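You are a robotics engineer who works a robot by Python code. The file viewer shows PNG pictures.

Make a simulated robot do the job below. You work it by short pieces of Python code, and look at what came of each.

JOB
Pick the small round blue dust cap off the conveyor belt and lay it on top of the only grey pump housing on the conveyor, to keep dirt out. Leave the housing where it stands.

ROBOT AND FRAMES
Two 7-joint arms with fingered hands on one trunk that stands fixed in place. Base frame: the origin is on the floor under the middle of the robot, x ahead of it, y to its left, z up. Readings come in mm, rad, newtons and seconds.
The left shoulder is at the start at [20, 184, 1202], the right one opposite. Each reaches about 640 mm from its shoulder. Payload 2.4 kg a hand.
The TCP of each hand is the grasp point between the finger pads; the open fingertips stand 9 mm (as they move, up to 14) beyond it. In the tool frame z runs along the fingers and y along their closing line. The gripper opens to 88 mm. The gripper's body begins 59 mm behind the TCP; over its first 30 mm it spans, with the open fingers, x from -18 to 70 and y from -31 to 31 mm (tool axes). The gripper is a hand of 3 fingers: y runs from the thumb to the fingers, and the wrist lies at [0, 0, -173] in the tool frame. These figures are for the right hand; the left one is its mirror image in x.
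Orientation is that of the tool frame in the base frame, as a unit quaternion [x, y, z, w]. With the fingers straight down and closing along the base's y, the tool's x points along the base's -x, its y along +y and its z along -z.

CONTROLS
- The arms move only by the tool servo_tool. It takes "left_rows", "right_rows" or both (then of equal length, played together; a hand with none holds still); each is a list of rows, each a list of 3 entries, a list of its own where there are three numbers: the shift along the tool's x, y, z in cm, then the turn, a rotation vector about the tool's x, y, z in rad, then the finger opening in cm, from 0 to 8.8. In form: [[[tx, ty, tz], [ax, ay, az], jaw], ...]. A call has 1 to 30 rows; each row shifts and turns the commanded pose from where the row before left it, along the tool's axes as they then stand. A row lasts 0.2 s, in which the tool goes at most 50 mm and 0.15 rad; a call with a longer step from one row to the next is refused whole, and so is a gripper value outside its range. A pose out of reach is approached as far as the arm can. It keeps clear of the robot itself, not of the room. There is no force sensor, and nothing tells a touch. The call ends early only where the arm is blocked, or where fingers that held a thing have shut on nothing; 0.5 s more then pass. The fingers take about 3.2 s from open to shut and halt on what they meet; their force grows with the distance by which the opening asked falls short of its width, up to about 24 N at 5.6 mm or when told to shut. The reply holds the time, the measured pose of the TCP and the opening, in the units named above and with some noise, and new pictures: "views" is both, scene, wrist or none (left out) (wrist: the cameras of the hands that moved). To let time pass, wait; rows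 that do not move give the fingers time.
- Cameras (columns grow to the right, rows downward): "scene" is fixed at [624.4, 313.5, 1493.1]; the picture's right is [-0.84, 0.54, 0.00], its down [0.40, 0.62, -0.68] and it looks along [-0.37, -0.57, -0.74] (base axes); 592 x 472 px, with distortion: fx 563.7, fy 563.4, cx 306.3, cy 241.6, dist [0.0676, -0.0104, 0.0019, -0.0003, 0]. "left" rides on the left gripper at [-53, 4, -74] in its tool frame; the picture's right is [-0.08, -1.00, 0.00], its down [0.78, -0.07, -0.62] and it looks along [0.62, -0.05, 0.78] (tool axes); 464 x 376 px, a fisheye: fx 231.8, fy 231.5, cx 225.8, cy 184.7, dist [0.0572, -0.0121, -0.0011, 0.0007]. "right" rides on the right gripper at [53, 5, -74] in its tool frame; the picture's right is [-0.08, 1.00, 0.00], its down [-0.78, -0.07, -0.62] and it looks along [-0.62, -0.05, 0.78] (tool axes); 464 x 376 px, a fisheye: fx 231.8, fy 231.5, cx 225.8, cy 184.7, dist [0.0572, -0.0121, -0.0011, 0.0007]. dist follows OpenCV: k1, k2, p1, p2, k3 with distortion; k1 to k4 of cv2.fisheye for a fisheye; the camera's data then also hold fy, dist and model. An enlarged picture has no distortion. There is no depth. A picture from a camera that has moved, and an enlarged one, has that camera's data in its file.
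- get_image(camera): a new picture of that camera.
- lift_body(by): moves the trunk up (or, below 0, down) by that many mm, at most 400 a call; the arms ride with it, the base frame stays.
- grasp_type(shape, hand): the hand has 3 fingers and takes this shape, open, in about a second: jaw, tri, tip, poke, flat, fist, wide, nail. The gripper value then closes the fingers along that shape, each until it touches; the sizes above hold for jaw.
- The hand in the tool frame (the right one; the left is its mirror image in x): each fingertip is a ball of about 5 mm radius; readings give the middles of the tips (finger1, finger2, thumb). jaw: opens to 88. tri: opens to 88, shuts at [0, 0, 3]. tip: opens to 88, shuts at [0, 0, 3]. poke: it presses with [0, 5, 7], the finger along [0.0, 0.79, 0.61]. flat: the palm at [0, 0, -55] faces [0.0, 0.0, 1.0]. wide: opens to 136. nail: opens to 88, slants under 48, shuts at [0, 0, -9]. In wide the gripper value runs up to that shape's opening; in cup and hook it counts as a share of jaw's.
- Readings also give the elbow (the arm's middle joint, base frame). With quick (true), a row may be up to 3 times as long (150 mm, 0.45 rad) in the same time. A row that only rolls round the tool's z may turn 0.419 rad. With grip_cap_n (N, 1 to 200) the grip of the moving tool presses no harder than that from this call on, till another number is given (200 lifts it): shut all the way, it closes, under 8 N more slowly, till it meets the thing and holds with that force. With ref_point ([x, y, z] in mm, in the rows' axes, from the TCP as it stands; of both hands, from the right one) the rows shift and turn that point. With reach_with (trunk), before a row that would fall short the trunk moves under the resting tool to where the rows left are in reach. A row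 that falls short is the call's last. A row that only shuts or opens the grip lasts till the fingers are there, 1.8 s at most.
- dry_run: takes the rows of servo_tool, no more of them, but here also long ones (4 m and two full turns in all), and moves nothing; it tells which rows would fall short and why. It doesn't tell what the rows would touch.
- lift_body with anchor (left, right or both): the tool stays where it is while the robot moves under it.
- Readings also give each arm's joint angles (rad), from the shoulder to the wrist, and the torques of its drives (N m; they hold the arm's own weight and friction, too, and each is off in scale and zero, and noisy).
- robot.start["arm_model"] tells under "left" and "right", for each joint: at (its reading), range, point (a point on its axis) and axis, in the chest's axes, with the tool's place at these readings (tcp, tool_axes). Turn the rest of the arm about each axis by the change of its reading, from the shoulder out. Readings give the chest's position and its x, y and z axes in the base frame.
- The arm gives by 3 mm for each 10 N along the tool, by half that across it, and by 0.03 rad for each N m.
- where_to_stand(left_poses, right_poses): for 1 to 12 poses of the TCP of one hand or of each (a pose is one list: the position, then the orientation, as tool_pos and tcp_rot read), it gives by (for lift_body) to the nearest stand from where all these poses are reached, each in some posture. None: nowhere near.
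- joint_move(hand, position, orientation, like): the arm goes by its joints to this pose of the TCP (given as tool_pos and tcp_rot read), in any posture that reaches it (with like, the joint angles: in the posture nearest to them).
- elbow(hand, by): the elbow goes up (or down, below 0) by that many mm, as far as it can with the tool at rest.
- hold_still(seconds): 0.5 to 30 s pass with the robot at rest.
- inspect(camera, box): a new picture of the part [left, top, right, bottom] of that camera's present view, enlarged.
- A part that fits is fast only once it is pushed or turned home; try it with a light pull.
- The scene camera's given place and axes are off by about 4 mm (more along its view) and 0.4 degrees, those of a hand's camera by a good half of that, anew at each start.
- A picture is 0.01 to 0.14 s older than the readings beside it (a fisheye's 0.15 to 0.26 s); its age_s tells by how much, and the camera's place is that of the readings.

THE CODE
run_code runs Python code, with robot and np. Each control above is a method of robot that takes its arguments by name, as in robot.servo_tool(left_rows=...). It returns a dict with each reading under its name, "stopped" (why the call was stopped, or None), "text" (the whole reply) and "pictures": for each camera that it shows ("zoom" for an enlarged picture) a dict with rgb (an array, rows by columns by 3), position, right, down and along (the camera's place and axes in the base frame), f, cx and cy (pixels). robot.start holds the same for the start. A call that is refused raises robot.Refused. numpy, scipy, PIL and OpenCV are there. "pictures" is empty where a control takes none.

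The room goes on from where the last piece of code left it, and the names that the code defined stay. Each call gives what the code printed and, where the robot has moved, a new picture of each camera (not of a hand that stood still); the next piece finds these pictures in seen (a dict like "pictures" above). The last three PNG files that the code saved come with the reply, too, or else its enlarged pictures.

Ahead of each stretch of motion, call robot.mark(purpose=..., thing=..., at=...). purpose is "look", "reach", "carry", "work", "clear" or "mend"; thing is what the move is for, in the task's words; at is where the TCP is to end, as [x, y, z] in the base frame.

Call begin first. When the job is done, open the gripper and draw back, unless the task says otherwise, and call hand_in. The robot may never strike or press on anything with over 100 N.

Request:
begin()

```text
The code runs in /workdir/runs/start0.
t: 0.0
left_tool_pos: [325.6, -2.1, 1043.7]
left_tcp_rot: [0.001, 1.0, 0.0, 0.0]
left_gripper_width: 87.7
left_shape: jaw
left_fingertips: [[-7.3, 49.7, 3.4], [8.1, 49.2, 2.5], [-0.3, -50.3, 3.3]]
left_joint angles: [2.019, 0.117, 1.07, 1.604, 2.046, 1.157, -0.302]
left_joint torques: [6.43, 0.7, 2.32, -0.75, -0.02, 0.02, -0.04]
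left_elbow: [240.7, 188.4, 1292.5]
right_tool_pos: [196.5, -261.3, 1013.5]
right_tcp_rot: [0.001, 1.0, 0.001, -0.002]
right_gripper_width: 88.1
right_shape: jaw
right_fingertips: [[8.1, 49.4, 4.3], [-8.4, 49.5, 4.2], [-0.5, -50.0, 3.2]]
right_joint angles: [2.78, 0.435, -0.281, 2.51, -1.103, -0.319, -0.918]
right_joint torques: [3.09, -2.65, 0.47, -0.16, 0.01, 0.03, 0.02]
right_elbow: [117.3, -290.7, 1390.6]
trunk travel left (down, up): [-415.0, 415.0]
chest position: [0.5, -1.1, 1201.4]
chest axes: [[1.0, -0.0004, -0.0002], [0.0004, 1.0, 0.0001], [0.0002, -0.0001, 1.0]]
at 0 s; pictures: scene, right, left
```

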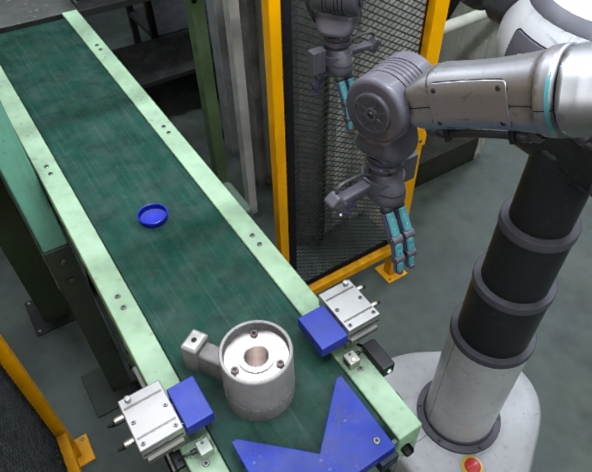

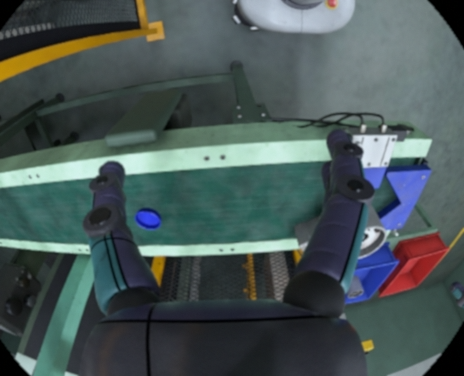

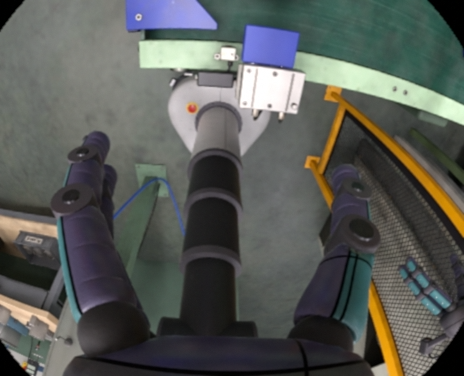

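```python
s=robot.start
print(s.keys())
for k,p in s['pictures'].items():
    print(k,{a:(b if a!='rgb' else b.shape) for a,b in p.items()})
print(s['arm_model'])
z1=robot.inspect(camera='scene',box=[112,180,192,250])
z2=robot.inspect(camera='scene',box=[170,300,320,430])
z3=robot.inspect(camera='right',box=[118,190,178,245])
print(z1['text'])
for z in (z1,z2,z3):
    print({a:(b if a!='rgb' else b.shape) for a,b in z['pictures']['zoom'].items()})
```

```text
dict_keys(['stopped', 'text', 't', 'left_tool_pos', 'left_tcp_rot', 'left_gripper_width', 'left_shape', 'left_fingertips', 'left_joint angles', 'left_joint torques', 'left_elbow', 'right_tool_pos', 'right_tcp_rot', 'right_gripper_width', 'right_shape', 'right_fingertips', 'right_joint angles', 'right_joint torques', 'right_elbow', 'trunk travel left (down, up)', 'chest position', 'chest axes', 'pictures', 'arm_model'])
scene {'position': array([ 624.4,  313.5, 1493.1]), 'right': array([-0.841,  0.541,  0.   ]), 'down': array([ 0.3978,  0.6185, -0.6777]), 'along': array([-0.3666, -0.5699, -0.7354]), 'f': 563.7, 'cx': 306.3, 'cy': 241.6, 'fy': 563.4, 'dist': array([ 0.0676, -0.0104,  0.0019, -0.0003,  0.    ]), 'model': 'radial', 'age_s': 0.075, 'rgb': (472, 592, 3)}
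right {'position': array([ 145.7, -257.6, 1087.7]), 'right': array([ 8.630e-02,  9.962e-01, -6.000e-04]), 'down': array([ 0.7823, -0.0673,  0.6192]), 'along': array([ 0.6169, -0.054 , -0.7852]), 'f': 231.8, 'cx': 225.8, 'cy': 184.7, 'fy': 231.5, 'dist': array([ 0.0572, -0.0121, -0.0011,  0.0007]), 'model': 'fisheye', 'age_s': 0.258, 'rgb': (376, 464, 3)}
left {'position': array([ 378.5,    3.5, 1116.5]), 'right': array([ 8.330e-02, -9.966e-01,  6.000e-04]), 'down': array([-0.7799, -0.0647,  0.6225]), 'along': array([-0.6203, -0.0523, -0.7826]), 'f': 231.8, 'cx': 225.8, 'cy': 184.7, 'fy': 231.5, 'dist': array([ 0.0572, -0.0121, -0.0011,  0.0007]), 'model': 'fisheye', 'age_s': 0.232, 'rgb': (376, 464, 3)}
{'left': {'at': [2.02004, 0.11659, 1.06954, 1.60326, 2.04553, 1.15663, -0.30124], 'range': [[-1.15192, 2.96706], [-0.40143, 2.56563], [-2.56563, 2.56563], [0.03491, 2.51327], [-2.86234, 2.86234], [-2.00713, 2.00713], [-3.00197, 3.00197]], 'point': [[19.7, 123.3, 0.2], [19.7, 184.4, 0.2], [83.9, 192.8, 31.2], [241.6, 189.4, 93.3], [284.4, 130.0, 75.8], [325.2, -1.3, 15.5], [325.2, -1.3, -39.5]], 'axis': [[0.0, -1.0, 0.0001], [-0.4346, 0.0001, 0.9006], [-0.8945, -0.1163, -0.4316], [0.3308, 0.4772, -0.8142], [-0.2715, 0.8744, 0.4022], [0.9551, 0.2964, 0.0004], [-0.0004, 0.0001, 1.0]], 'slides': [False, False, False, False, False, False, False], 'tcp': [325.3, -1.3, -157.6], 'tool_axes': [[-1.0, 0.0004, -0.0004], [0.0004, 1.0, -0.0001], [0.0004, -0.0001, -1.0]]}, 'right': {'at': [2.78013, 0.43441, -0.2803, 2.50996, -1.10375, -0.31974, -0.91874], 'range': [[-1.15192, 2.96706], [-0.40143, 2.56563], [-2.56563, 2.56563], [0.03491, 2.51327], [-2.86234, 2.86234], [-2.00713, 2.00713], [-3.00197, 3.00197]], 'point': [[19.7, -123.1, 0.2], [19.7, -184.2, 0.3], [42.7, -214.4, 61.1], [118.9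, -291.5, 191.5], [159.5, -289.7, 128.0], [196.7, -261.0, -14.6], [196.5, -260.9, -69.6]], 'axis': [[0.0, -1.0, 0.0001], [0.9355, 0.0, -0.3533], [0.3205, -0.4209, 0.8486], [0.4017, 0.8717, 0.2806], [0.2478, 0.1915, -0.9497], [0.6063, -0.7952, -0.0021], [-0.0023, 0.0009, -1.0]], 'slides': [False, False, False, False, False, False, False], 'tcp': [196.3, -260.8, -187.6], 'tool_axes': [[-1.0, 0.0006, 0.0023], [0.0006, 1.0, 0.0009], [-0.0023, 0.0009, -1.0]]}}
6.82 times; it has an f, cx and cy of its own
{'position': array([ 624.4,  313.5, 1493.1]), 'right': array([-0.841,  0.541,  0.   ]), 'down': array([ 0.3978,  0.6185, -0.6777]), 'along': array([-0.3666, -0.5699, -0.7354]), 'f': 3847.0, 'cx': 1342.2, 'cy': 419.5, 'age_s': 0.075, 'rgb': (476, 592, 3)}
{'position': array([ 624.4,  313.5, 1493.1]), 'right': array([-0.841,  0.541,  0.   ]), 'down': array([ 0.3978,  0.6185, -0.6777]), 'along': array([-0.3666, -0.5699, -0.7354]), 'f': 2084.3, 'cx': 521.2, 'cy': -214.6, 'age_s': 0.075, 'rgb': (476, 592, 3)}
{'position': array([ 145.7, -257.6, 1087.7]), 'right': array([ 8.630e-02,  9.962e-01, -6.000e-04]), 'down': array([ 0.7823, -0.0673,  0.6192]), 'along': array([ 0.6169, -0.054 , -0.7852]), 'f': 1562.2, 'cx': 789.6, 'cy': -7.3, 'age_s': 0.258, 'rgb': (464, 464, 3)}
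at 0 s; pictures: 002_zoom.png, 003_zoom.png, 004_zoom.png
```

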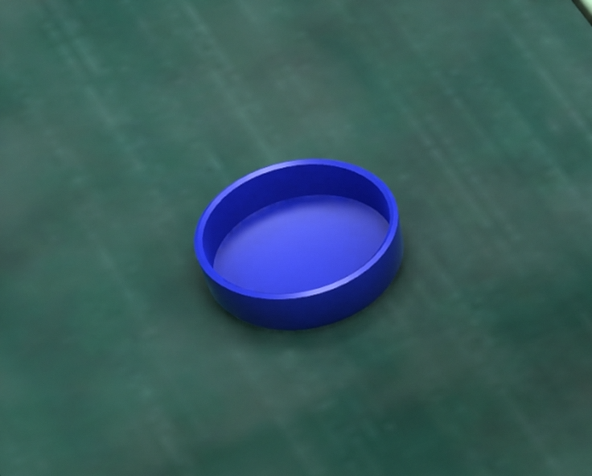

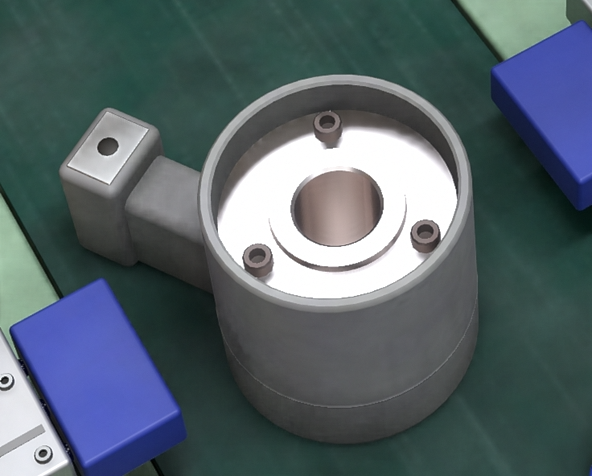

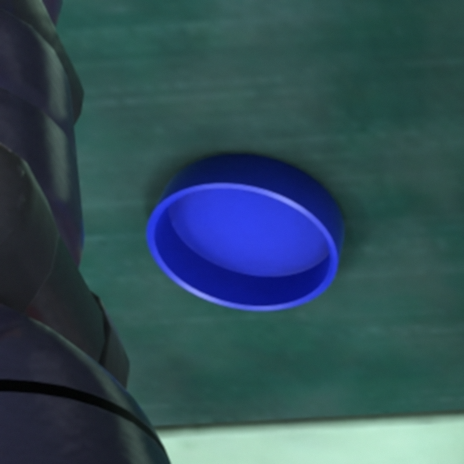

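```python
import cv2
from PIL import Image
from scipy.spatial.transform import Rotation as Rot
from scipy.optimize import least_squares
def ray(p,u,v):
    if 'dist' in p:
        K=np.array([[p['f'],0,p['cx']],[0,p['fy'],p['cy']],[0,0,1.]])
        pt=np.array([[[u,v]]],float)
        if p['model']=='fisheye': x,y=cv2.fisheye.undistortPoints(pt,K,np.array(p['dist']))[0,0]
        else: x,y=cv2.undistortPoints(pt,K,np.array(p['dist']))[0,0]
    else: x,y=(u-p['cx'])/p['f'],(v-p['cy'])/p['f']
    d=np.array(p['right'])*x+np.array(p['down'])*y+np.array(p['along'])
    return np.array(p['position']),d/np.linalg.norm(d)
def proj(p,P):
    P=np.atleast_2d(P).astype(float)-p['position']
    C=np.stack([P@p['right'],P@p['down'],P@p['along']],1)
    if 'dist' in p:
        K=np.array([[p['f'],0,p['cx']],[0,p['fy'],p['cy']],[0,0,1.]])
        if p['model']=='fisheye': return cv2.fisheye.projectPoints(C[None],np.zeros(3),np.zeros(3),K,np.array(p['dist']))[0][0]
        return cv2.projectPoints(C,np.zeros(3),np.zeros(3),K,np.array(p['dist']))[0][:,0]
    return np.stack([p['cx']+p['f']*C[:,0]/C[:,2],p['cy']+p['f']*C[:,1]/C[:,2]],1)
def tri(rs):
    A=np.zeros((3,3));b=np.zeros(3)
    for o,d in rs:
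        M=np.eye(3)-np.outer(d,d);A+=M;b+=M@o
    X=np.linalg.solve(A,b)
    return X,[np.linalg.norm(np.cross(X-o,d)) for o,d in rs]
def onz(p,u,v,z):
    o,d=ray(p,u,v);return o+d*(z-o[2])/d[2]
Z1,Z2,Z3=[z['pictures']['zoom'] for z in (z1,z2,z3)]
print(tri([ray(Z1,297,229),ray(Z3,243,246.5)]))
z4=robot.inspect(camera='right',box=[335,205,405,275])
z5=robot.inspect(camera='scene',box=[210,310,305,395])
z6=robot.inspect(camera='left',box=[190,0,330,130])
Z4,Z5,Z6=[z['pictures']['zoom'] for z in (z4,z5,z6)]
```

```text
(array([ 464.5648741 , -442.60964212,  782.46927531]), [np.float64(0.5415359744284294), np.float64(0.5415359744283832)])
at 0 s; pictures: 005_zoom.png, 006_zoom.png, 007_zoom.png
```

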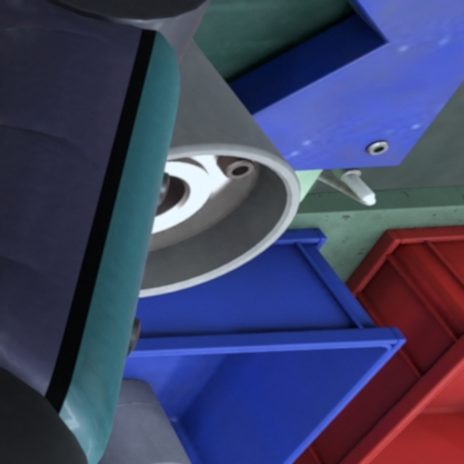

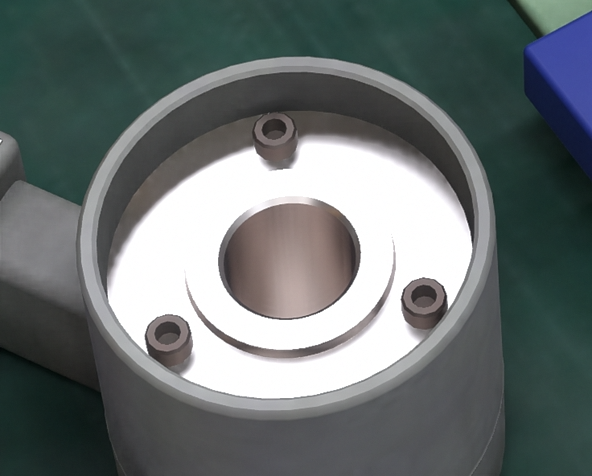

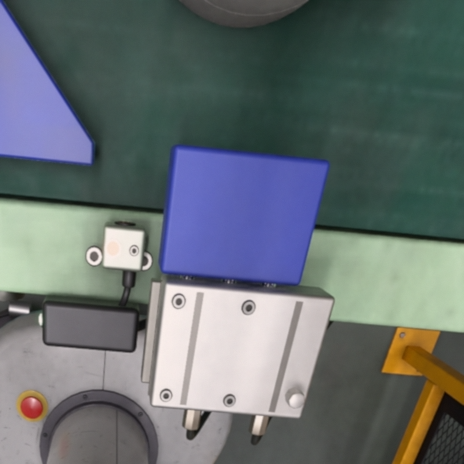

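```python
def fitc(obs,x0,fixz=None):
    def res(x):
        z=x[3] if fixz is None else fixz
        r=[]
        for p,pts in obs:
            for u,v in pts:
                P=onz(p,u,v,z); r.append(np.hypot(P[0]-x[0],P[1]-x[1])-x[2])
        return r
    o=least_squares(res,x0 if fixz is None else x0[:3]); return np.round(o.x,1),np.round(np.std(o.fun),2)
def circ(c,r,n=90):
    a=np.linspace(0,2*np.pi,n);return np.stack([c[0]+r*np.cos(a),c[1]+r*np.sin(a),np.full(n,c[2])],1)
def overlay(p,cs,name,sc=2):
    im=cv2.resize(p['rgb'].copy(),None,fx=sc,fy=sc,interpolation=cv2.INTER_CUBIC)
    for c,r in cs:
        for u,v in proj(p,circ(c,r)): cv2.circle(im,(int(round((u+.5)*sc-.5)),int(round((v+.5)*sc-.5))),1,(255,0,0),-1)
    Image.fromarray(im).save(name)
c1=[(195,243),(399,215),(310,159),(280,299),(230,185),(370,176),(360,273),(215,281)]
c3=[(147,232),(339,260),(220,183),(265,310),(180,284),(300,206)]
print('cap',fitc([(Z1,c1),(Z3,c3)],[464,-442,25,782]))
h5=[(77,240),(497,228),(288,56),(290,419),(137,113),(437,110),(140,366),(440,360)]
h4=[(300,195),(200,145),(270,155),(150,296),(250,262),(285,231)]
print('housing rim',fitc([(Z5,h5),(Z4,h4)],[464,50,50,860]))
for z in (765,768,770,772,775):
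    print(z,'cap base',fitc([(Z1,[(290,330),(250,324),(222,305),(350,315),(390,283),(403,250)])],[464,-442,25],z),
     'housing base',fitc([(Z2,[(345,444),(280,427),(240,389),(420,424),(462,382),(477,335)])],[464,50,50],z), onz(Z6,243,27,z))
# rail points
S=s['pictures']['scene'];Rr=s['pictures']['right'];L=s['pictures']['left']
print(tri([ray(S,251.5,235),ray(Rr,207,158)]))
print(tri([ray(S,376,440),ray(Z4,377,148),ray(L,138,17)]))
```

```text
cap (array([ 464.6, -442.5,   26.3,  783.1]), np.float64(0.63))
housing rim (array([470. , -44.2,  47.4, 871.5]), np.float64(0.85))
765 cap base (array([ 463.4, -449.2,   25.5]), np.float64(0.18)) housing base (array([ 97640.1, 282447.9, 298710.5]), np.float64(12.51)) [425.22834936 -48.46724428 765.        ]
768 cap base (array([ 464.1, -446.1,   25.4]), np.float64(0.18)) housing base (array([318710.4, 925142.5, 978362.1]), np.float64(12.46)) [424.82952988 -48.02371161 768.        ]
770 cap base (array([ 464.5, -444. ,   25.3]), np.float64(0.18)) housing base (array([222004. , 643968.4, 681021.3]), np.float64(12.42)) [424.56365022 -47.72802316 770.        ]
772 cap base (array([ 465. , -441.9,   25.2]), np.float64(0.18)) housing base (array([187441.3, 543539.9, 574810.7]), np.float64(12.39)) [424.29777057 -47.43233472 772.        ]
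775 cap base (array([ 465.6, -438.7,   25.1]), np.float64(0.18)) housing base (array([170169.7, 493315.1, 521697.7]), np.float64(12.34)) [423.89895109 -46.98880205 775.        ]
(array([ 337.4299892 , -306.10747167,  774.28003529]), [np.float64(2.3762011949895214), np.float64(2.3762011949894704)])
(array([416.04228363,  87.65432935, 845.93812052]), [np.float64(35.5417745854939), np.float64(60.73766047565199), np.float64(31.112873953122595)])
at 0 s; pictures: none, as the robot has not moved
```

```python
def Rtool(az,tilt):
    # fingers lean outward (away from robot) by tilt, heading az; closing line stays level
    R0=Rot.from_quat([0,1,0,0])
    return Rot.from_euler('z',az,degrees=True)*Rot.from_euler('y',-tilt,degrees=True)*R0
AM=s['arm_model']
def fk(hand,q):
    m=AM[hand];R=np.eye(3);t=np.zeros(3);pts=[]
    for a,p,ax,qq in zip(m['at'],m['point'],m['axis'],q):
        p=np.array(p);pts.append(R@p+t)
        Ri=Rot.from_rotvec(np.array(ax)/np.linalg.norm(ax)*(qq-a)).as_matrix()
        t=R@(p-Ri@p)+t;R=R@Ri
    return R@np.array(m['tcp'])+t,R@np.array(m['tool_axes']).T,np.array(pts)
for e in (0.035,0.2,0.3,0.4,0.6,0.8,1.0):
    q=list(AM['right']['at']);q[3]=e;_,_,P=fk('right',q);print(e,np.linalg.norm(P[5]-P[1]))
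for tilt in (0,15,18,20,22,25,30):
    poses=[[464.6,-442.5,782]+list(Rtool(-30,tilt).as_quat()),[470,-44,872]+list(Rtool(15,tilt).as_quat())]
    r=robot.where_to_stand(right_poses=poses);print(tilt,r['text'])
# housing details
for z in (852,855,858,861,864):
    print(z,'boss',fitc([(Z5,[(186,268),(395,255),(290,349),(230,333),(350,330),(200,303),(383,298)])],[470,-44,24],z),
      'bore',fitc([(Z5,[(218,262),(361,255),(290,196),(290,320),(240,214),(340,213),(241,303),(340,301)])],[470,-44,15],z),
      'floor',fitc([(Z5,[(300,110),(200,133),(140,185),(112,250),(400,143),(455,200)])],[470,-44,43],z))
    print('   bolts',[np.round(onz(Z5,u,v,z)[:2],1) for u,v in [(275,129),(168,332),(424,295)]])
print('cap inner',fitc([(Z1,[(203,243),(390,215),(310,165),(280,293),(236,189),(365,181),(355,268),(221,277)])],[464,-442,23],783))
for u,v in [(421,425),(399,444),(316,296),(379,312),(380,300)]: print(onz(S,u,v,775))
overlay(Z1,[([464.6,-442.5,783.1],26.3),([464.6,-442.5,771],25.3)],'o1.png')
overlay(Z3,[([464.6,-442.5,783.1],26.3),([464.6,-442.5,771],25.3)],'o2.png')
overlay(Z5,[([470,-44.2,871.5],47.4)],'o3.png')
```

```text
0.035 460.9091000634685
0.2 463.0014552837491
0.3 462.7391321884588
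0.4 461.3220050116778
0.6 455.04046510786793
0.8 444.21990675580406
1.0 428.9690182606026
0 by: None
15 by: None
18 by: None
20 by: None
22 by: None
25 by: None
30 by: -200.0
852 boss (array([467.9, -48.9,  24.1]), np.float64(0.23)) bore (array([468.4, -48.9,  16.5]), np.float64(0.28)) floor (array([469.3, -48.5,  41.1]), np.float64(0.4))
   bolts [array([454.2, -81.3]), array([501.3, -46.7]), array([447.5, -23.5])]
855 boss (array([468.6, -47.2,  24. ]), np.float64(0.23)) bore (array([469.2, -47.2,  16.4]), np.float64(0.28)) floor (array([470. , -46.8,  40.9]), np.float64(0.4))
   bolts [array([455. , -79.5]), array([501.8, -45. ]), array([448.3, -21.9])]
858 boss (array([469.3, -45.5,  23.8]), np.float64(0.22)) bore (array([469.9, -45.5,  16.3]), np.float64(0.28)) floor (array([470.7, -45.2,  40.7]), np.float64(0.4))
   bolts [array([455.8, -77.6]), array([502.4, -43.4]), array([449.1, -20.3])]
861 boss (array([470.1, -43.8,  23.7]), np.float64(0.22)) bore (array([470.6, -43.8,  16.2]), np.float64(0.28)) floor (array([471.4, -43.5,  40.5]), np.float64(0.4))
   bolts [array([456.6, -75.8]), array([503. , -41.7]), array([450. , -18.7])]
864 boss (array([470.8, -42.1,  23.6]), np.float64(0.22)) bore (array([471.3, -42.1,  16.1]), np.float64(0.28)) floor (array([472.2, -41.8,  40.3]), np.float64(0.4))
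   bolts [array([457.4, -73.9]), array([503.6, -40. ]), array([450.8, -17.2])]
cap inner (array([ 465. , -443.3,   23.9]), np.float64(0.33))
[317.17572635 116.25684396 775.        ]
[357.89558757 120.44631172 775.        ]
[ 317.07962057 -135.7386983   775.        ]
[251.92597507 -57.23187165 775.        ]
[236.40233676 -74.65695099 775.        ]
at 0 s; pictures: scene, o1.png, o2.png, o3.png
```

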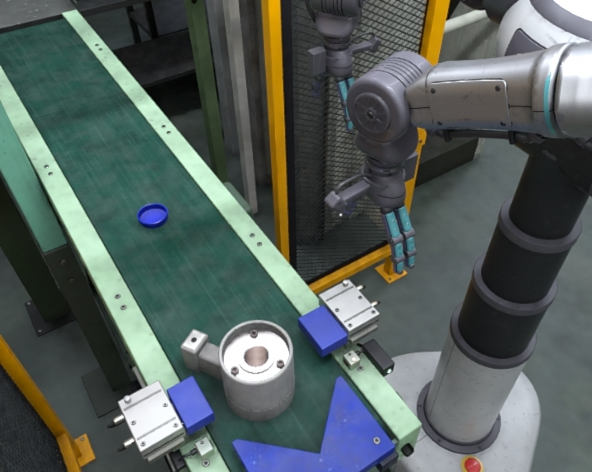

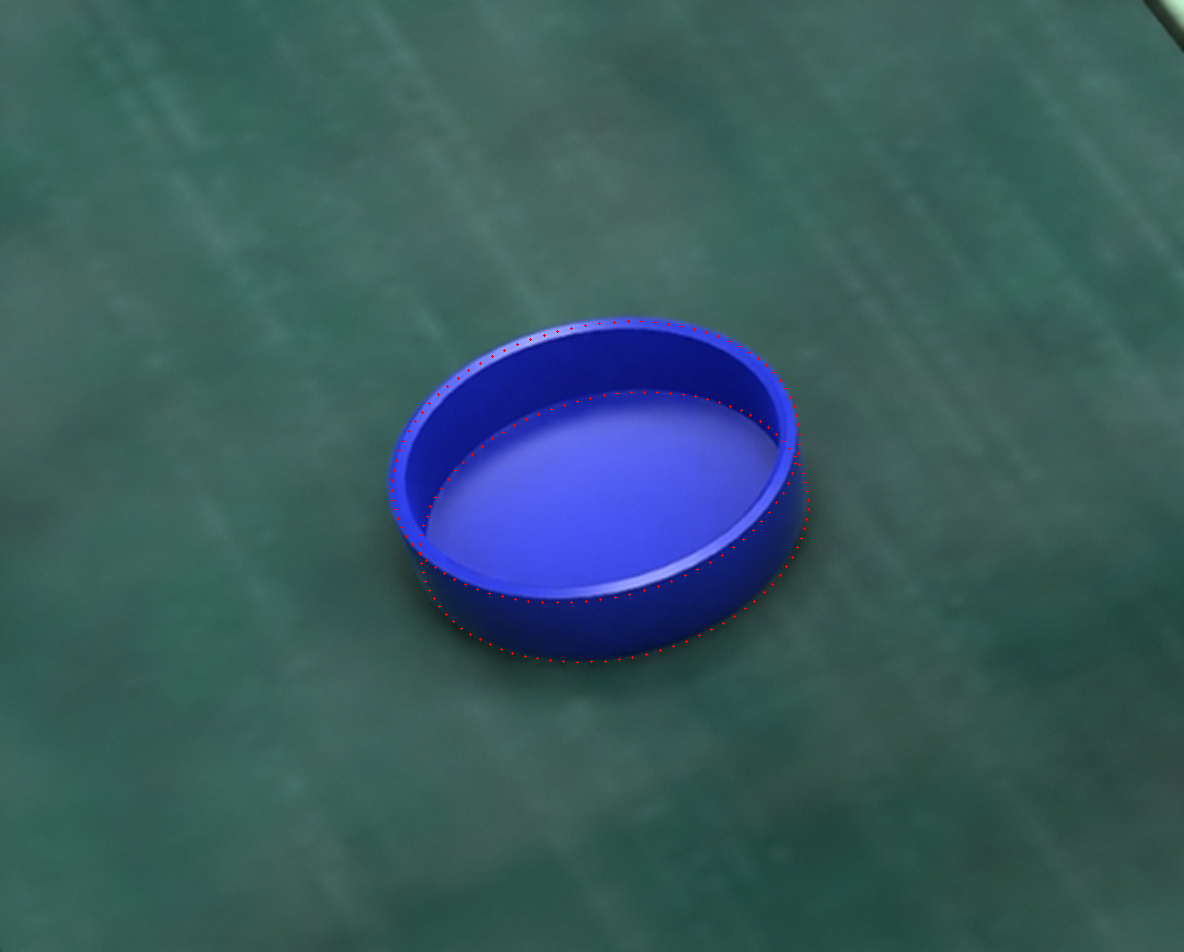

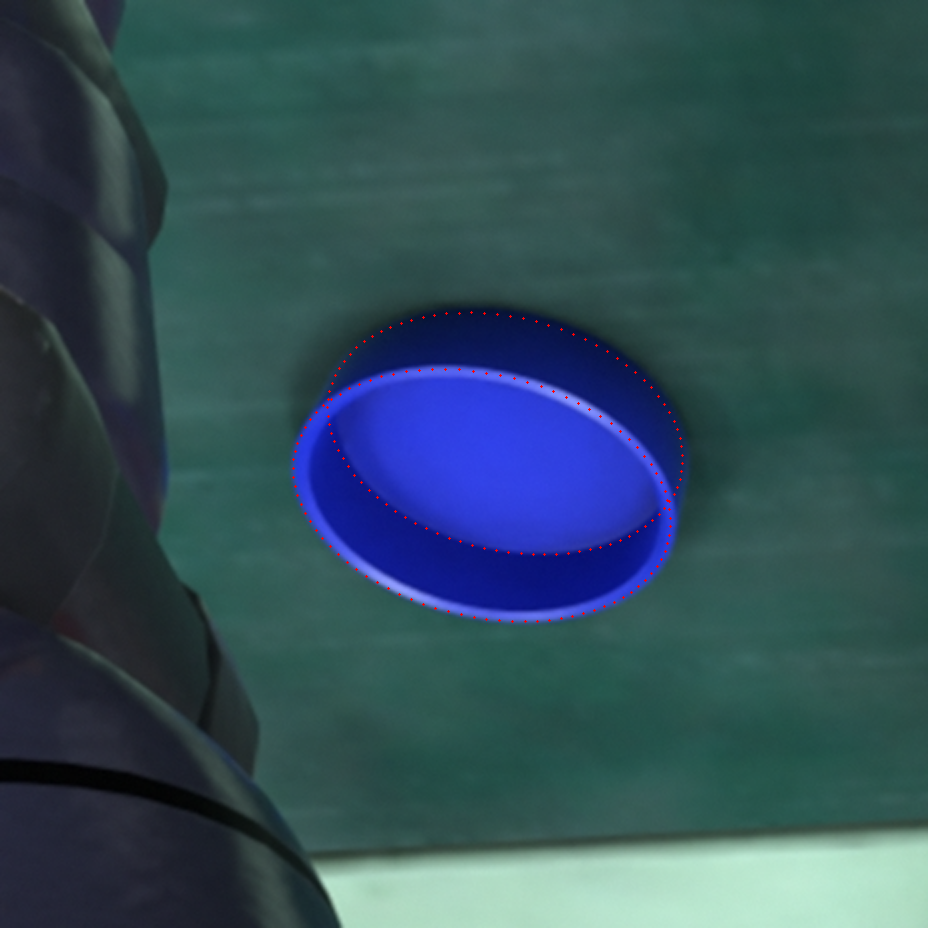

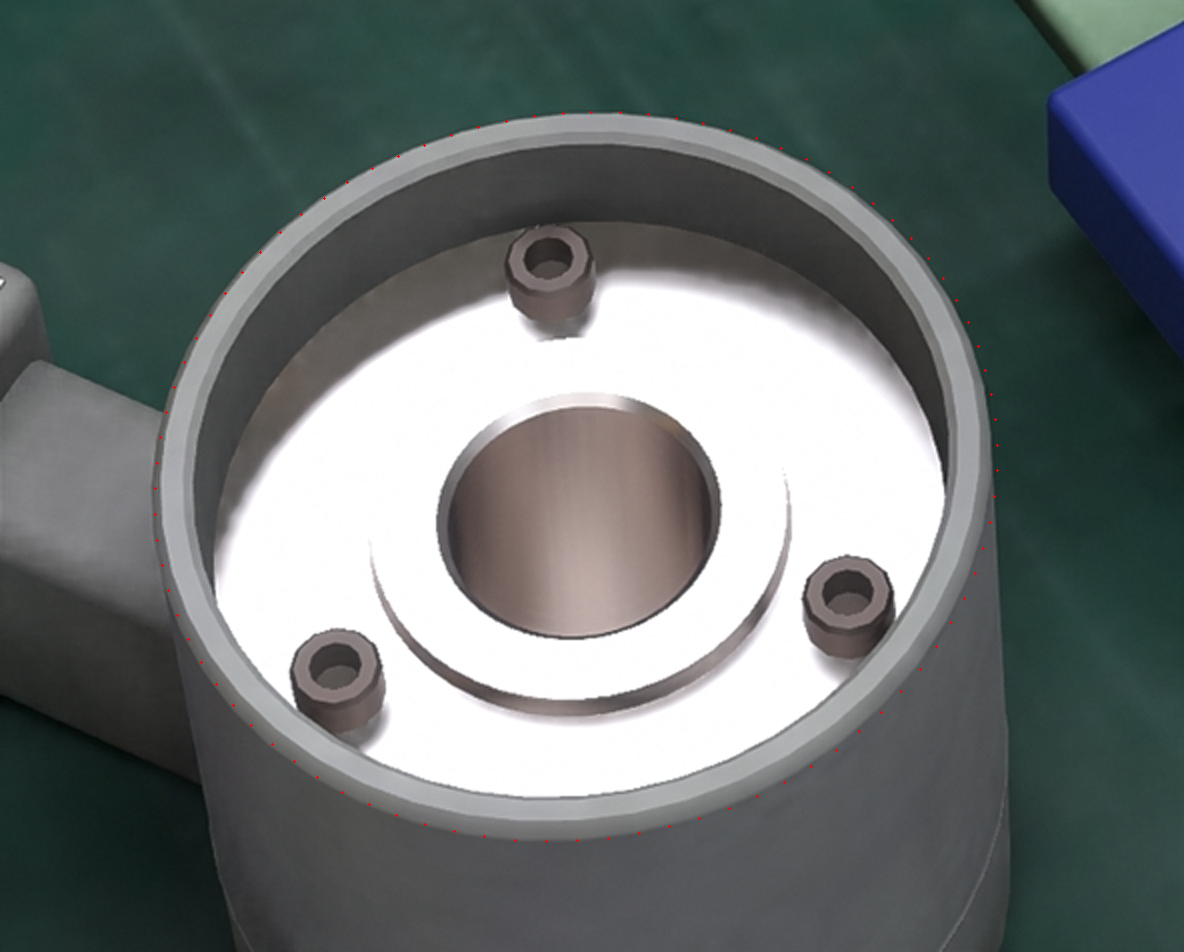

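```python
def row_between(p0,R0,p1,R1,jaw):
    return [list(map(float,R0.inv().apply(np.array(p1,float)-np.array(p0,float))/10)),list(map(float,(R0.inv()*R1).as_rotvec())),float(jaw)]
pR=np.array(s['right_tool_pos']);RR=Rot.from_quat(s['right_tcp_rot'])
pL=np.array(s['left_tool_pos']);RL=Rot.from_quat(s['left_tcp_rot'])
for dz in (220,260):
  for tilt in (18,20,22,24,26,28):
    R1=Rtool(-30,tilt);p1=np.array([440,-428,850+dz]);p2=np.array([464.6,-442.5,782+dz])
    r=robot.dry_run(right_rows=[row_between(pR,RR,p1,R1,7),row_between(p1,R1,p2,R1,7)])
    print(dz,tilt,r['text'])
for tilt in (26,27,28,29):
    poses=[[464.6,-442.5,782]+list(Rtool(-30,tilt).as_quat())]
    print(tilt,robot.where_to_stand(right_poses=poses)['text'])
```

```text
220 18 every row is in reach
right fingertips at the last pose, as now bent (base frame): [[484.0, -396.0, 997.0], [497.0, -404.0, 1002.0], [441.0, -486.0, 1000.0]]
220 20 every row is in reach
right fingertips at the last pose, as now bent (base frame): [[484.0, -396.0, 996.0], [497.0, -404.0, 1002.0], [441.0, -486.0, 1000.0]]
220 22 every row is in reach
right fingertips at the last pose, as now bent (base frame): [[484.0, -396.0, 996.0], [497.0, -404.0, 1002.0], [441.0, -486.0, 1000.0]]
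220 24 every row is in reach
right fingertips at the last pose, as now bent (base frame): [[484.0, -396.0, 996.0], [497.0, -404.0, 1003.0], [441.0, -486.0, 1000.0]]
220 26 every row is in reach
right fingertips at the last pose, as now bent (base frame): [[485.0, -397.0, 996.0], [497.0, -404.0, 1003.0], [441.0, -486.0, 1000.0]]
220 28 every row is in reach
right fingertips at the last pose, as now bent (base frame): [[485.0, -397.0, 996.0], [497.0, -404.0, 1003.0], [441.0, -486.0, 1000.0]]
260 18 every row is in reach
right fingertips at the last pose, as now bent (base frame): [[484.0, -396.0, 1037.0], [497.0, -404.0, 1042.0], [441.0, -486.0, 1040.0]]
260 20 every row is in reach
right fingertips at the last pose, as now bent (base frame): [[484.0, -396.0, 1036.0], [497.0, -404.0, 1042.0], [441.0, -486.0, 1040.0]]
260 22 every row is in reach
right fingertips at the last pose, as now bent (base frame): [[484.0, -396.0, 1036.0], [497.0, -404.0, 1042.0], [441.0, -486.0, 1040.0]]
260 24 every row is in reach
right fingertips at the last pose, as now bent (base frame): [[484.0, -396.0, 1036.0], [497.0, -404.0, 1043.0], [441.0, -486.0, 1040.0]]
260 26 every row is in reach
right fingertips at the last pose, as now bent (base frame): [[485.0, -397.0, 1036.0], [497.0, -404.0, 1043.0], [441.0, -486.0, 1040.0]]
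260 28 every row is in reach
right fingertips at the last pose, as now bent (base frame): [[485.0, -397.0, 1036.0], [497.0, -404.0, 1043.0], [441.0, -486.0, 1040.0]]
26 by: -300.0
27 by: -300.0
28 by: -300.0
29 by: -300.0
at 0 s; pictures: scene
```

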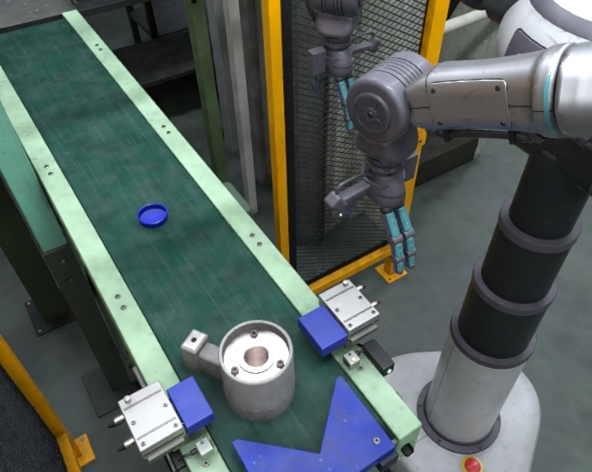

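```python
print('fence foot',onz(S,391,271,0),onz(Rr,155,31,0),onz(L,313,163,0))
print('bottom rail',[np.round(onz(S,310,289,z)) for z in (100,150)],[np.round(onz(Rr,0,72,z)) for z in (100,150)],[np.round(onz(Rr,70,47,z)) for z in (100,150)])
print('other foot',onz(L,333,93,0), 'post',[np.round(onz(S,283,250,z)) for z in (0,100,200,300,400)],[np.round(onz(S,270,0,z)) for z in (800,900,1000,1100)])
print('left bench',[np.round(onz(L,u,v,z)) for u,v in [(50,222),(0,210),(150,180),(150,300)] for z in (0,750,900)])
for k,p in (('S',S),('R',Rr),('L',L)):
    Image.fromarray(cv2.resize(p['rgb'],None,fx=2.2,fy=2.2,interpolation=cv2.INTER_CUBIC)).save(k+'.png')
```

```text
fence foot [-290.14028143 -571.05445843    0.        ] [ 121.62877587 -566.40880612    0.        ] [-298.43781111 -575.50579362    0.        ]
bottom rail [array([  29., -591.,  100.]), array([  50., -558.,  150.])] [array([   59., -1453.,   100.]), array([   63., -1393.,   150.])] [array([  92., -943.,  100.]), array([  94., -908.,  150.])]
other foot [ 133.7722541  -565.20600793    0.        ] post [array([ -28., -854.,    0.]), array([  15., -776.,  100.]), array([  59., -698.,  200.]), array([ 103., -620.,  300.]), array([ 147., -541.,  400.])] [array([ -122., -1029.,   800.]), array([ -14., -835.,  900.]), array([  93., -642., 1000.]), array([ 201., -448., 1100.])]
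left bench [array([-1054.,  1438.,    -0.]), array([-92., 474., 750.]), array([101., 282., 900.]), array([-1007.,  2111.,     0.]), array([-76., 695., 750.]), array([110., 412., 900.]), array([-508.,  403.,    0.]), array([ 87., 135., 750.]), array([207.,  81., 900.]), array([-2381.,   703.,     0.]), array([-527.,  233.,  750.]), array([-157.,  139.,  900.])]
at 0 s; pictures: S.png, R.png, L.png
```

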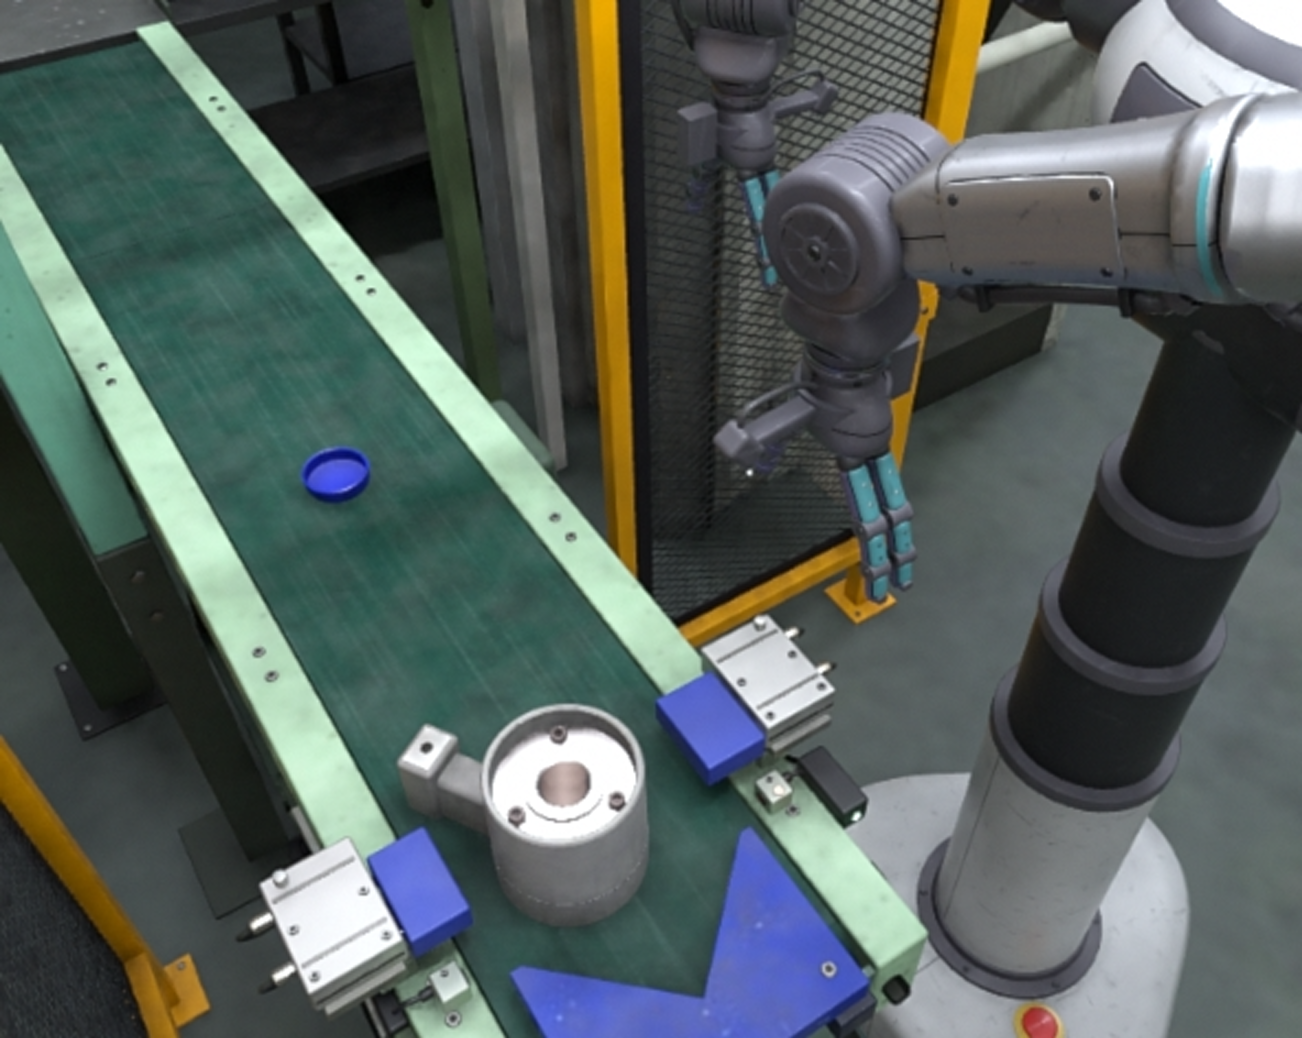

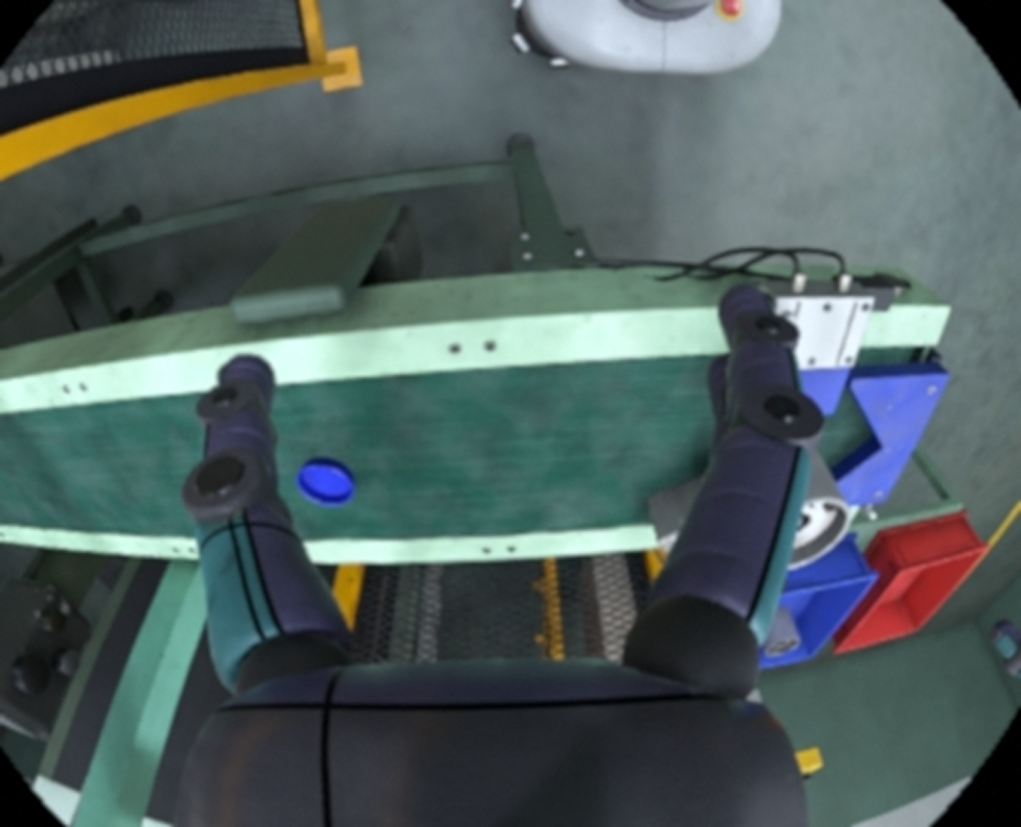

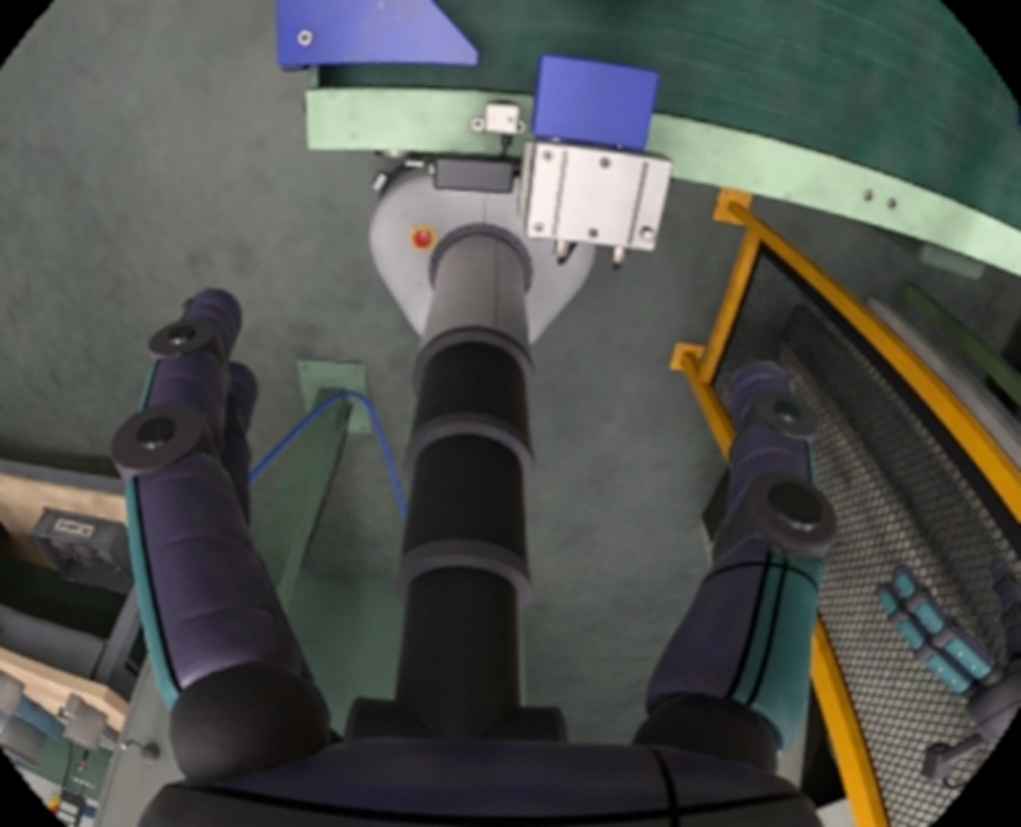

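```python
from scipy.spatial.transform import Slerp
def ease(n):
    t=np.arange(1,n+1)/n
    return 0.35*t+0.65*(3*t**2-2*t**3)
def rows_from(p0,R0,ps,Rs,js):
    rows=[];p=np.array(p0,float);R=R0
    for q,Q,j in zip(ps,Rs,js):
        rows.append(row_between(p,R,q,Q,j));p=np.array(q,float);R=Q
    return rows
def bez(ctrl,ts):
    from math import comb
    ctrl=np.array(ctrl,float);n=len(ctrl)-1
    u=np.linspace(0,1,400)
    P=sum(comb(n,i)*((1-u)**(n-i)*u**i)[:,None]*ctrl[i] for i in range(n+1))
    d=np.r_[0,np.cumsum(np.linalg.norm(np.diff(P,axis=0),axis=1))]
    if d[-1]<1e-9: return np.repeat(ctrl[:1],len(ts),0)
    return np.stack([np.interp(ts*d[-1],d,P[:,k]) for k in range(3)],1)
def path(ctrl,R0,R1,j0,j1,n):
    ts=np.clip(ease(n),0,1);sl=Slerp([0,1],Rot.concatenate([R0,R1]))
    return rows_from(ctrl[0],R0,bez(ctrl,ts),[sl(t) for t in ts],[j1]*n if j0 is None else j0+(j1-j0)*ts)
def mx(rows): return max(np.linalg.norm(r[0]) for r in rows),max(np.linalg.norm(r[1]) for r in rows)
Rg=Rtool(-30,22);DZ=240
pre=np.array([445,-431,838.])
rr=path([pR,pre+[0,0,DZ]],RR,Rg,None,7.2,11)
lr=path([pL,[290,190,1110]],RL,RL,None,8.8,11)
print(mx(rr),mx(lr))
d=robot.dry_run(left_rows=lr,right_rows=rr);print(d['text'])
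if d['text'].startswith('every row is in reach'):
    robot.mark(purpose='reach',thing='small round blue dust cap',at=list(pre+[0,0,DZ]))
    r=robot.servo_tool(left_rows=lr,right_rows=rr,views='both');print(r['text'])
    A=r['pictures']['right']
    u,v=proj(A,[464.6,-442.5,780])[0];print(u,v)
    ZA=robot.inspect(camera='right',box=[int(u-32),max(0,int(v-32)),int(u+32),int(v+32)])['pictures']['zoom']
```

```text
(np.float64(3.6994843819758336), np.float64(0.07786406047582156)) (np.float64(2.4801079971709385), np.float64(0.0))
every row is in reach
left fingertips at the last pose, as now bent (base frame): [[298.0, 239.0, 1107.0], [282.0, 239.0, 1107.0], [290.0, 140.0, 1107.0]]
right fingertips at the last pose, as now bent (base frame): [[464.0, -385.0, 1072.0], [477.0, -392.0, 1078.0], [421.0, -474.0, 1076.0]]
t: 2.6
left_tool_pos: [290.1, 191.2, 1110.1]
left_tcp_rot: [0.001, 1.0, 0.0, 0.0]
left_gripper_width: 87.7
left_shape: jaw
left_fingertips: [[-7.3, 49.7, 3.4], [8.1, 49.2, 2.5], [-0.3, -50.3, 3.3]]
left_joint angles: [2.374, 0.897, 0.941, 2.059, 2.009, 1.398, -0.604]
left_joint torques: [4.7, -2.55, 2.39, -0.54, -0.04, 0.02, -0.05]
left_elbow: [147.2, 359.2, 1310.3]
right_tool_pos: [445.4, -430.8, 1079.2]
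right_tcp_rot: [0.254, 0.948, -0.049, 0.186]
right_gripper_width: 71.6
right_shape: jaw
right_fingertips: [[7.7, 41.4, 3.1], [-8.0, 41.3, 3.1], [0.7, -43.2, 2.8]]
right_joint angles: [2.239, 0.67, 0.131, 1.016, -0.677, -0.831, -1.236]
right_joint torques: [6.42, -3.47, 0.91, -1.2, -0.01, 0.22, 0.05]
right_elbow: [187.5, -331.9, 1301.1]
left joints allow a turn about the tool's z of: [2.443, -4.189]
right joints allow a turn about the tool's z of: [4.887, -1.92]
trunk travel left (down, up): [-415.0, 415.0]
chest position: [0.6, -1.0, 1201.4]
chest axes: [[1.0, 0.0, -0.0004], [0.0, 1.0, 0.0], [0.0004, 0.0, 1.0]]
218.93066614545893 0.21619170025545031
at 3 s; pictures: scene, right, left, 035_zoom.png
```

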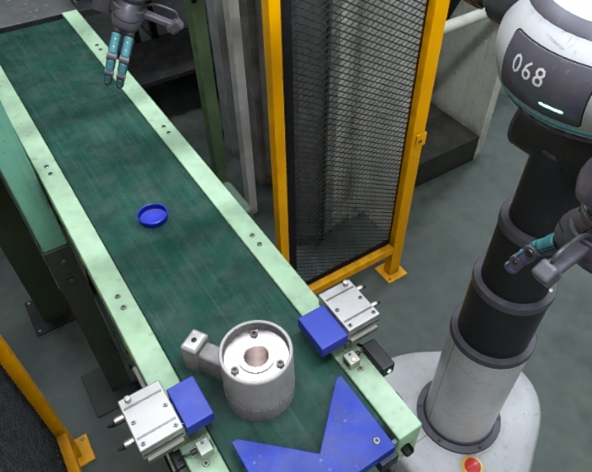

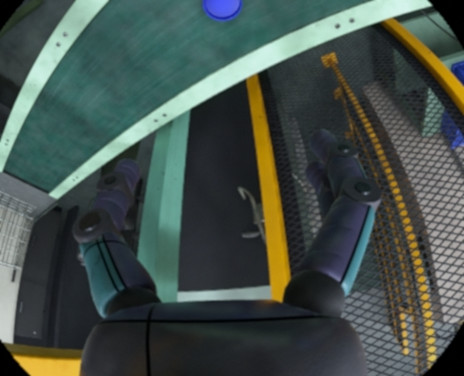

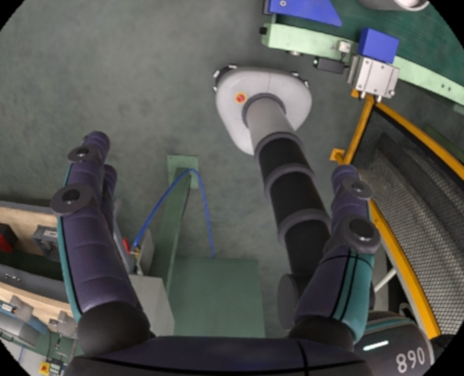

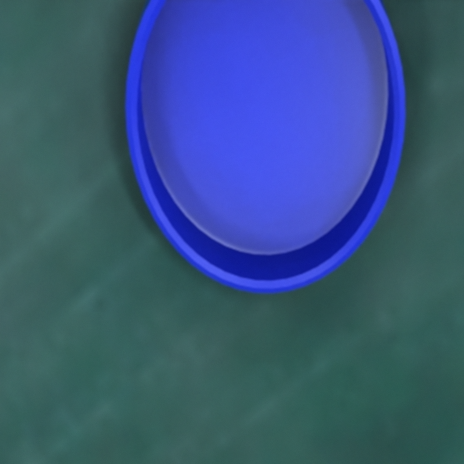

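```python
cA=[(125,105),(406,105),(268,294),(160,225),(378,218),(149,0),(381,0)]
print('cap',fitc([(Z1,c1),(Z3,c3),(ZA,cA)],[464,-442,25,782]),fitc([(Z3,c3),(ZA,cA)],[464,-442,25,782]))
ZL=robot.inspect(camera='left',box=[355,0,435,40])['pictures']['zoom']
robot.mark(purpose='reach',thing='small round blue dust cap',at=list(pre))
r=robot.lift_body(by=-DZ);print(r['text'])
B=robot.get_image(camera='right')['pictures']['right']
uv=proj(B,np.r_[circ([464.6,-442.5,783],27),circ([464.6,-442.5,770],27)])
bx=[int(uv[:,0].min()-18),max(0,int(uv[:,1].min()-18)),int(uv[:,0].max()+18),int(uv[:,1].max()+18)];print(bx)
ZB=robot.inspect(camera='right',box=bx)['pictures']['zoom']
```

```text
cap (array([ 466.2, -440.6,   26.6,  784.4]), np.float64(2.16)) (array([ 471.5, -443. ,   27.1,  777.8]), np.float64(1.45))
t: 6.0
left_tool_pos: [290.9, 190.6, 870.2]
left_tcp_rot: [0.001, 1.0, 0.0, 0.0]
left_gripper_width: 87.7
left_shape: jaw
left_fingertips: [[-7.3, 49.7, 3.4], [8.1, 49.2, 2.5], [-0.3, -50.3, 3.3]]
left_joint angles: [2.372, 0.895, 0.942, 2.058, 2.007, 1.4, -0.604]
left_joint torques: [4.14, -1.96, 2.27, -0.4, -0.11, -0.09, 0.01]
left_elbow: [147.4, 359.9, 1071.7]
right_tool_pos: [445.9, -431.3, 839.3]
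right_tcp_rot: [0.254, 0.948, -0.05, 0.186]
right_gripper_width: 71.6
right_shape: jaw
right_fingertips: [[7.7, 41.4, 3.1], [-8.0, 41.3, 3.1], [0.7, -43.2, 2.8]]
right_joint angles: [2.238, 0.681, 0.152, 1.014, -0.703, -0.838, -1.227]
right_joint torques: [5.63, -2.57, 1.05, -1.25, -0.01, 0.21, 0.05]
right_elbow: [184.4, -334.1, 1057.5]
trunk travel left (down, up): [-175.0, 655.0]
chest position: [-0.2, -0.1, 962.1]
chest axes: [[1.0, 0.0, -0.0003], [0.0, 1.0, 0.0], [0.0003, 0.0, 1.0]]
[163, 47, 287, 160]
at 6 s; pictures: scene, right, left, 037_zoom.png, 040_zoom.png
```

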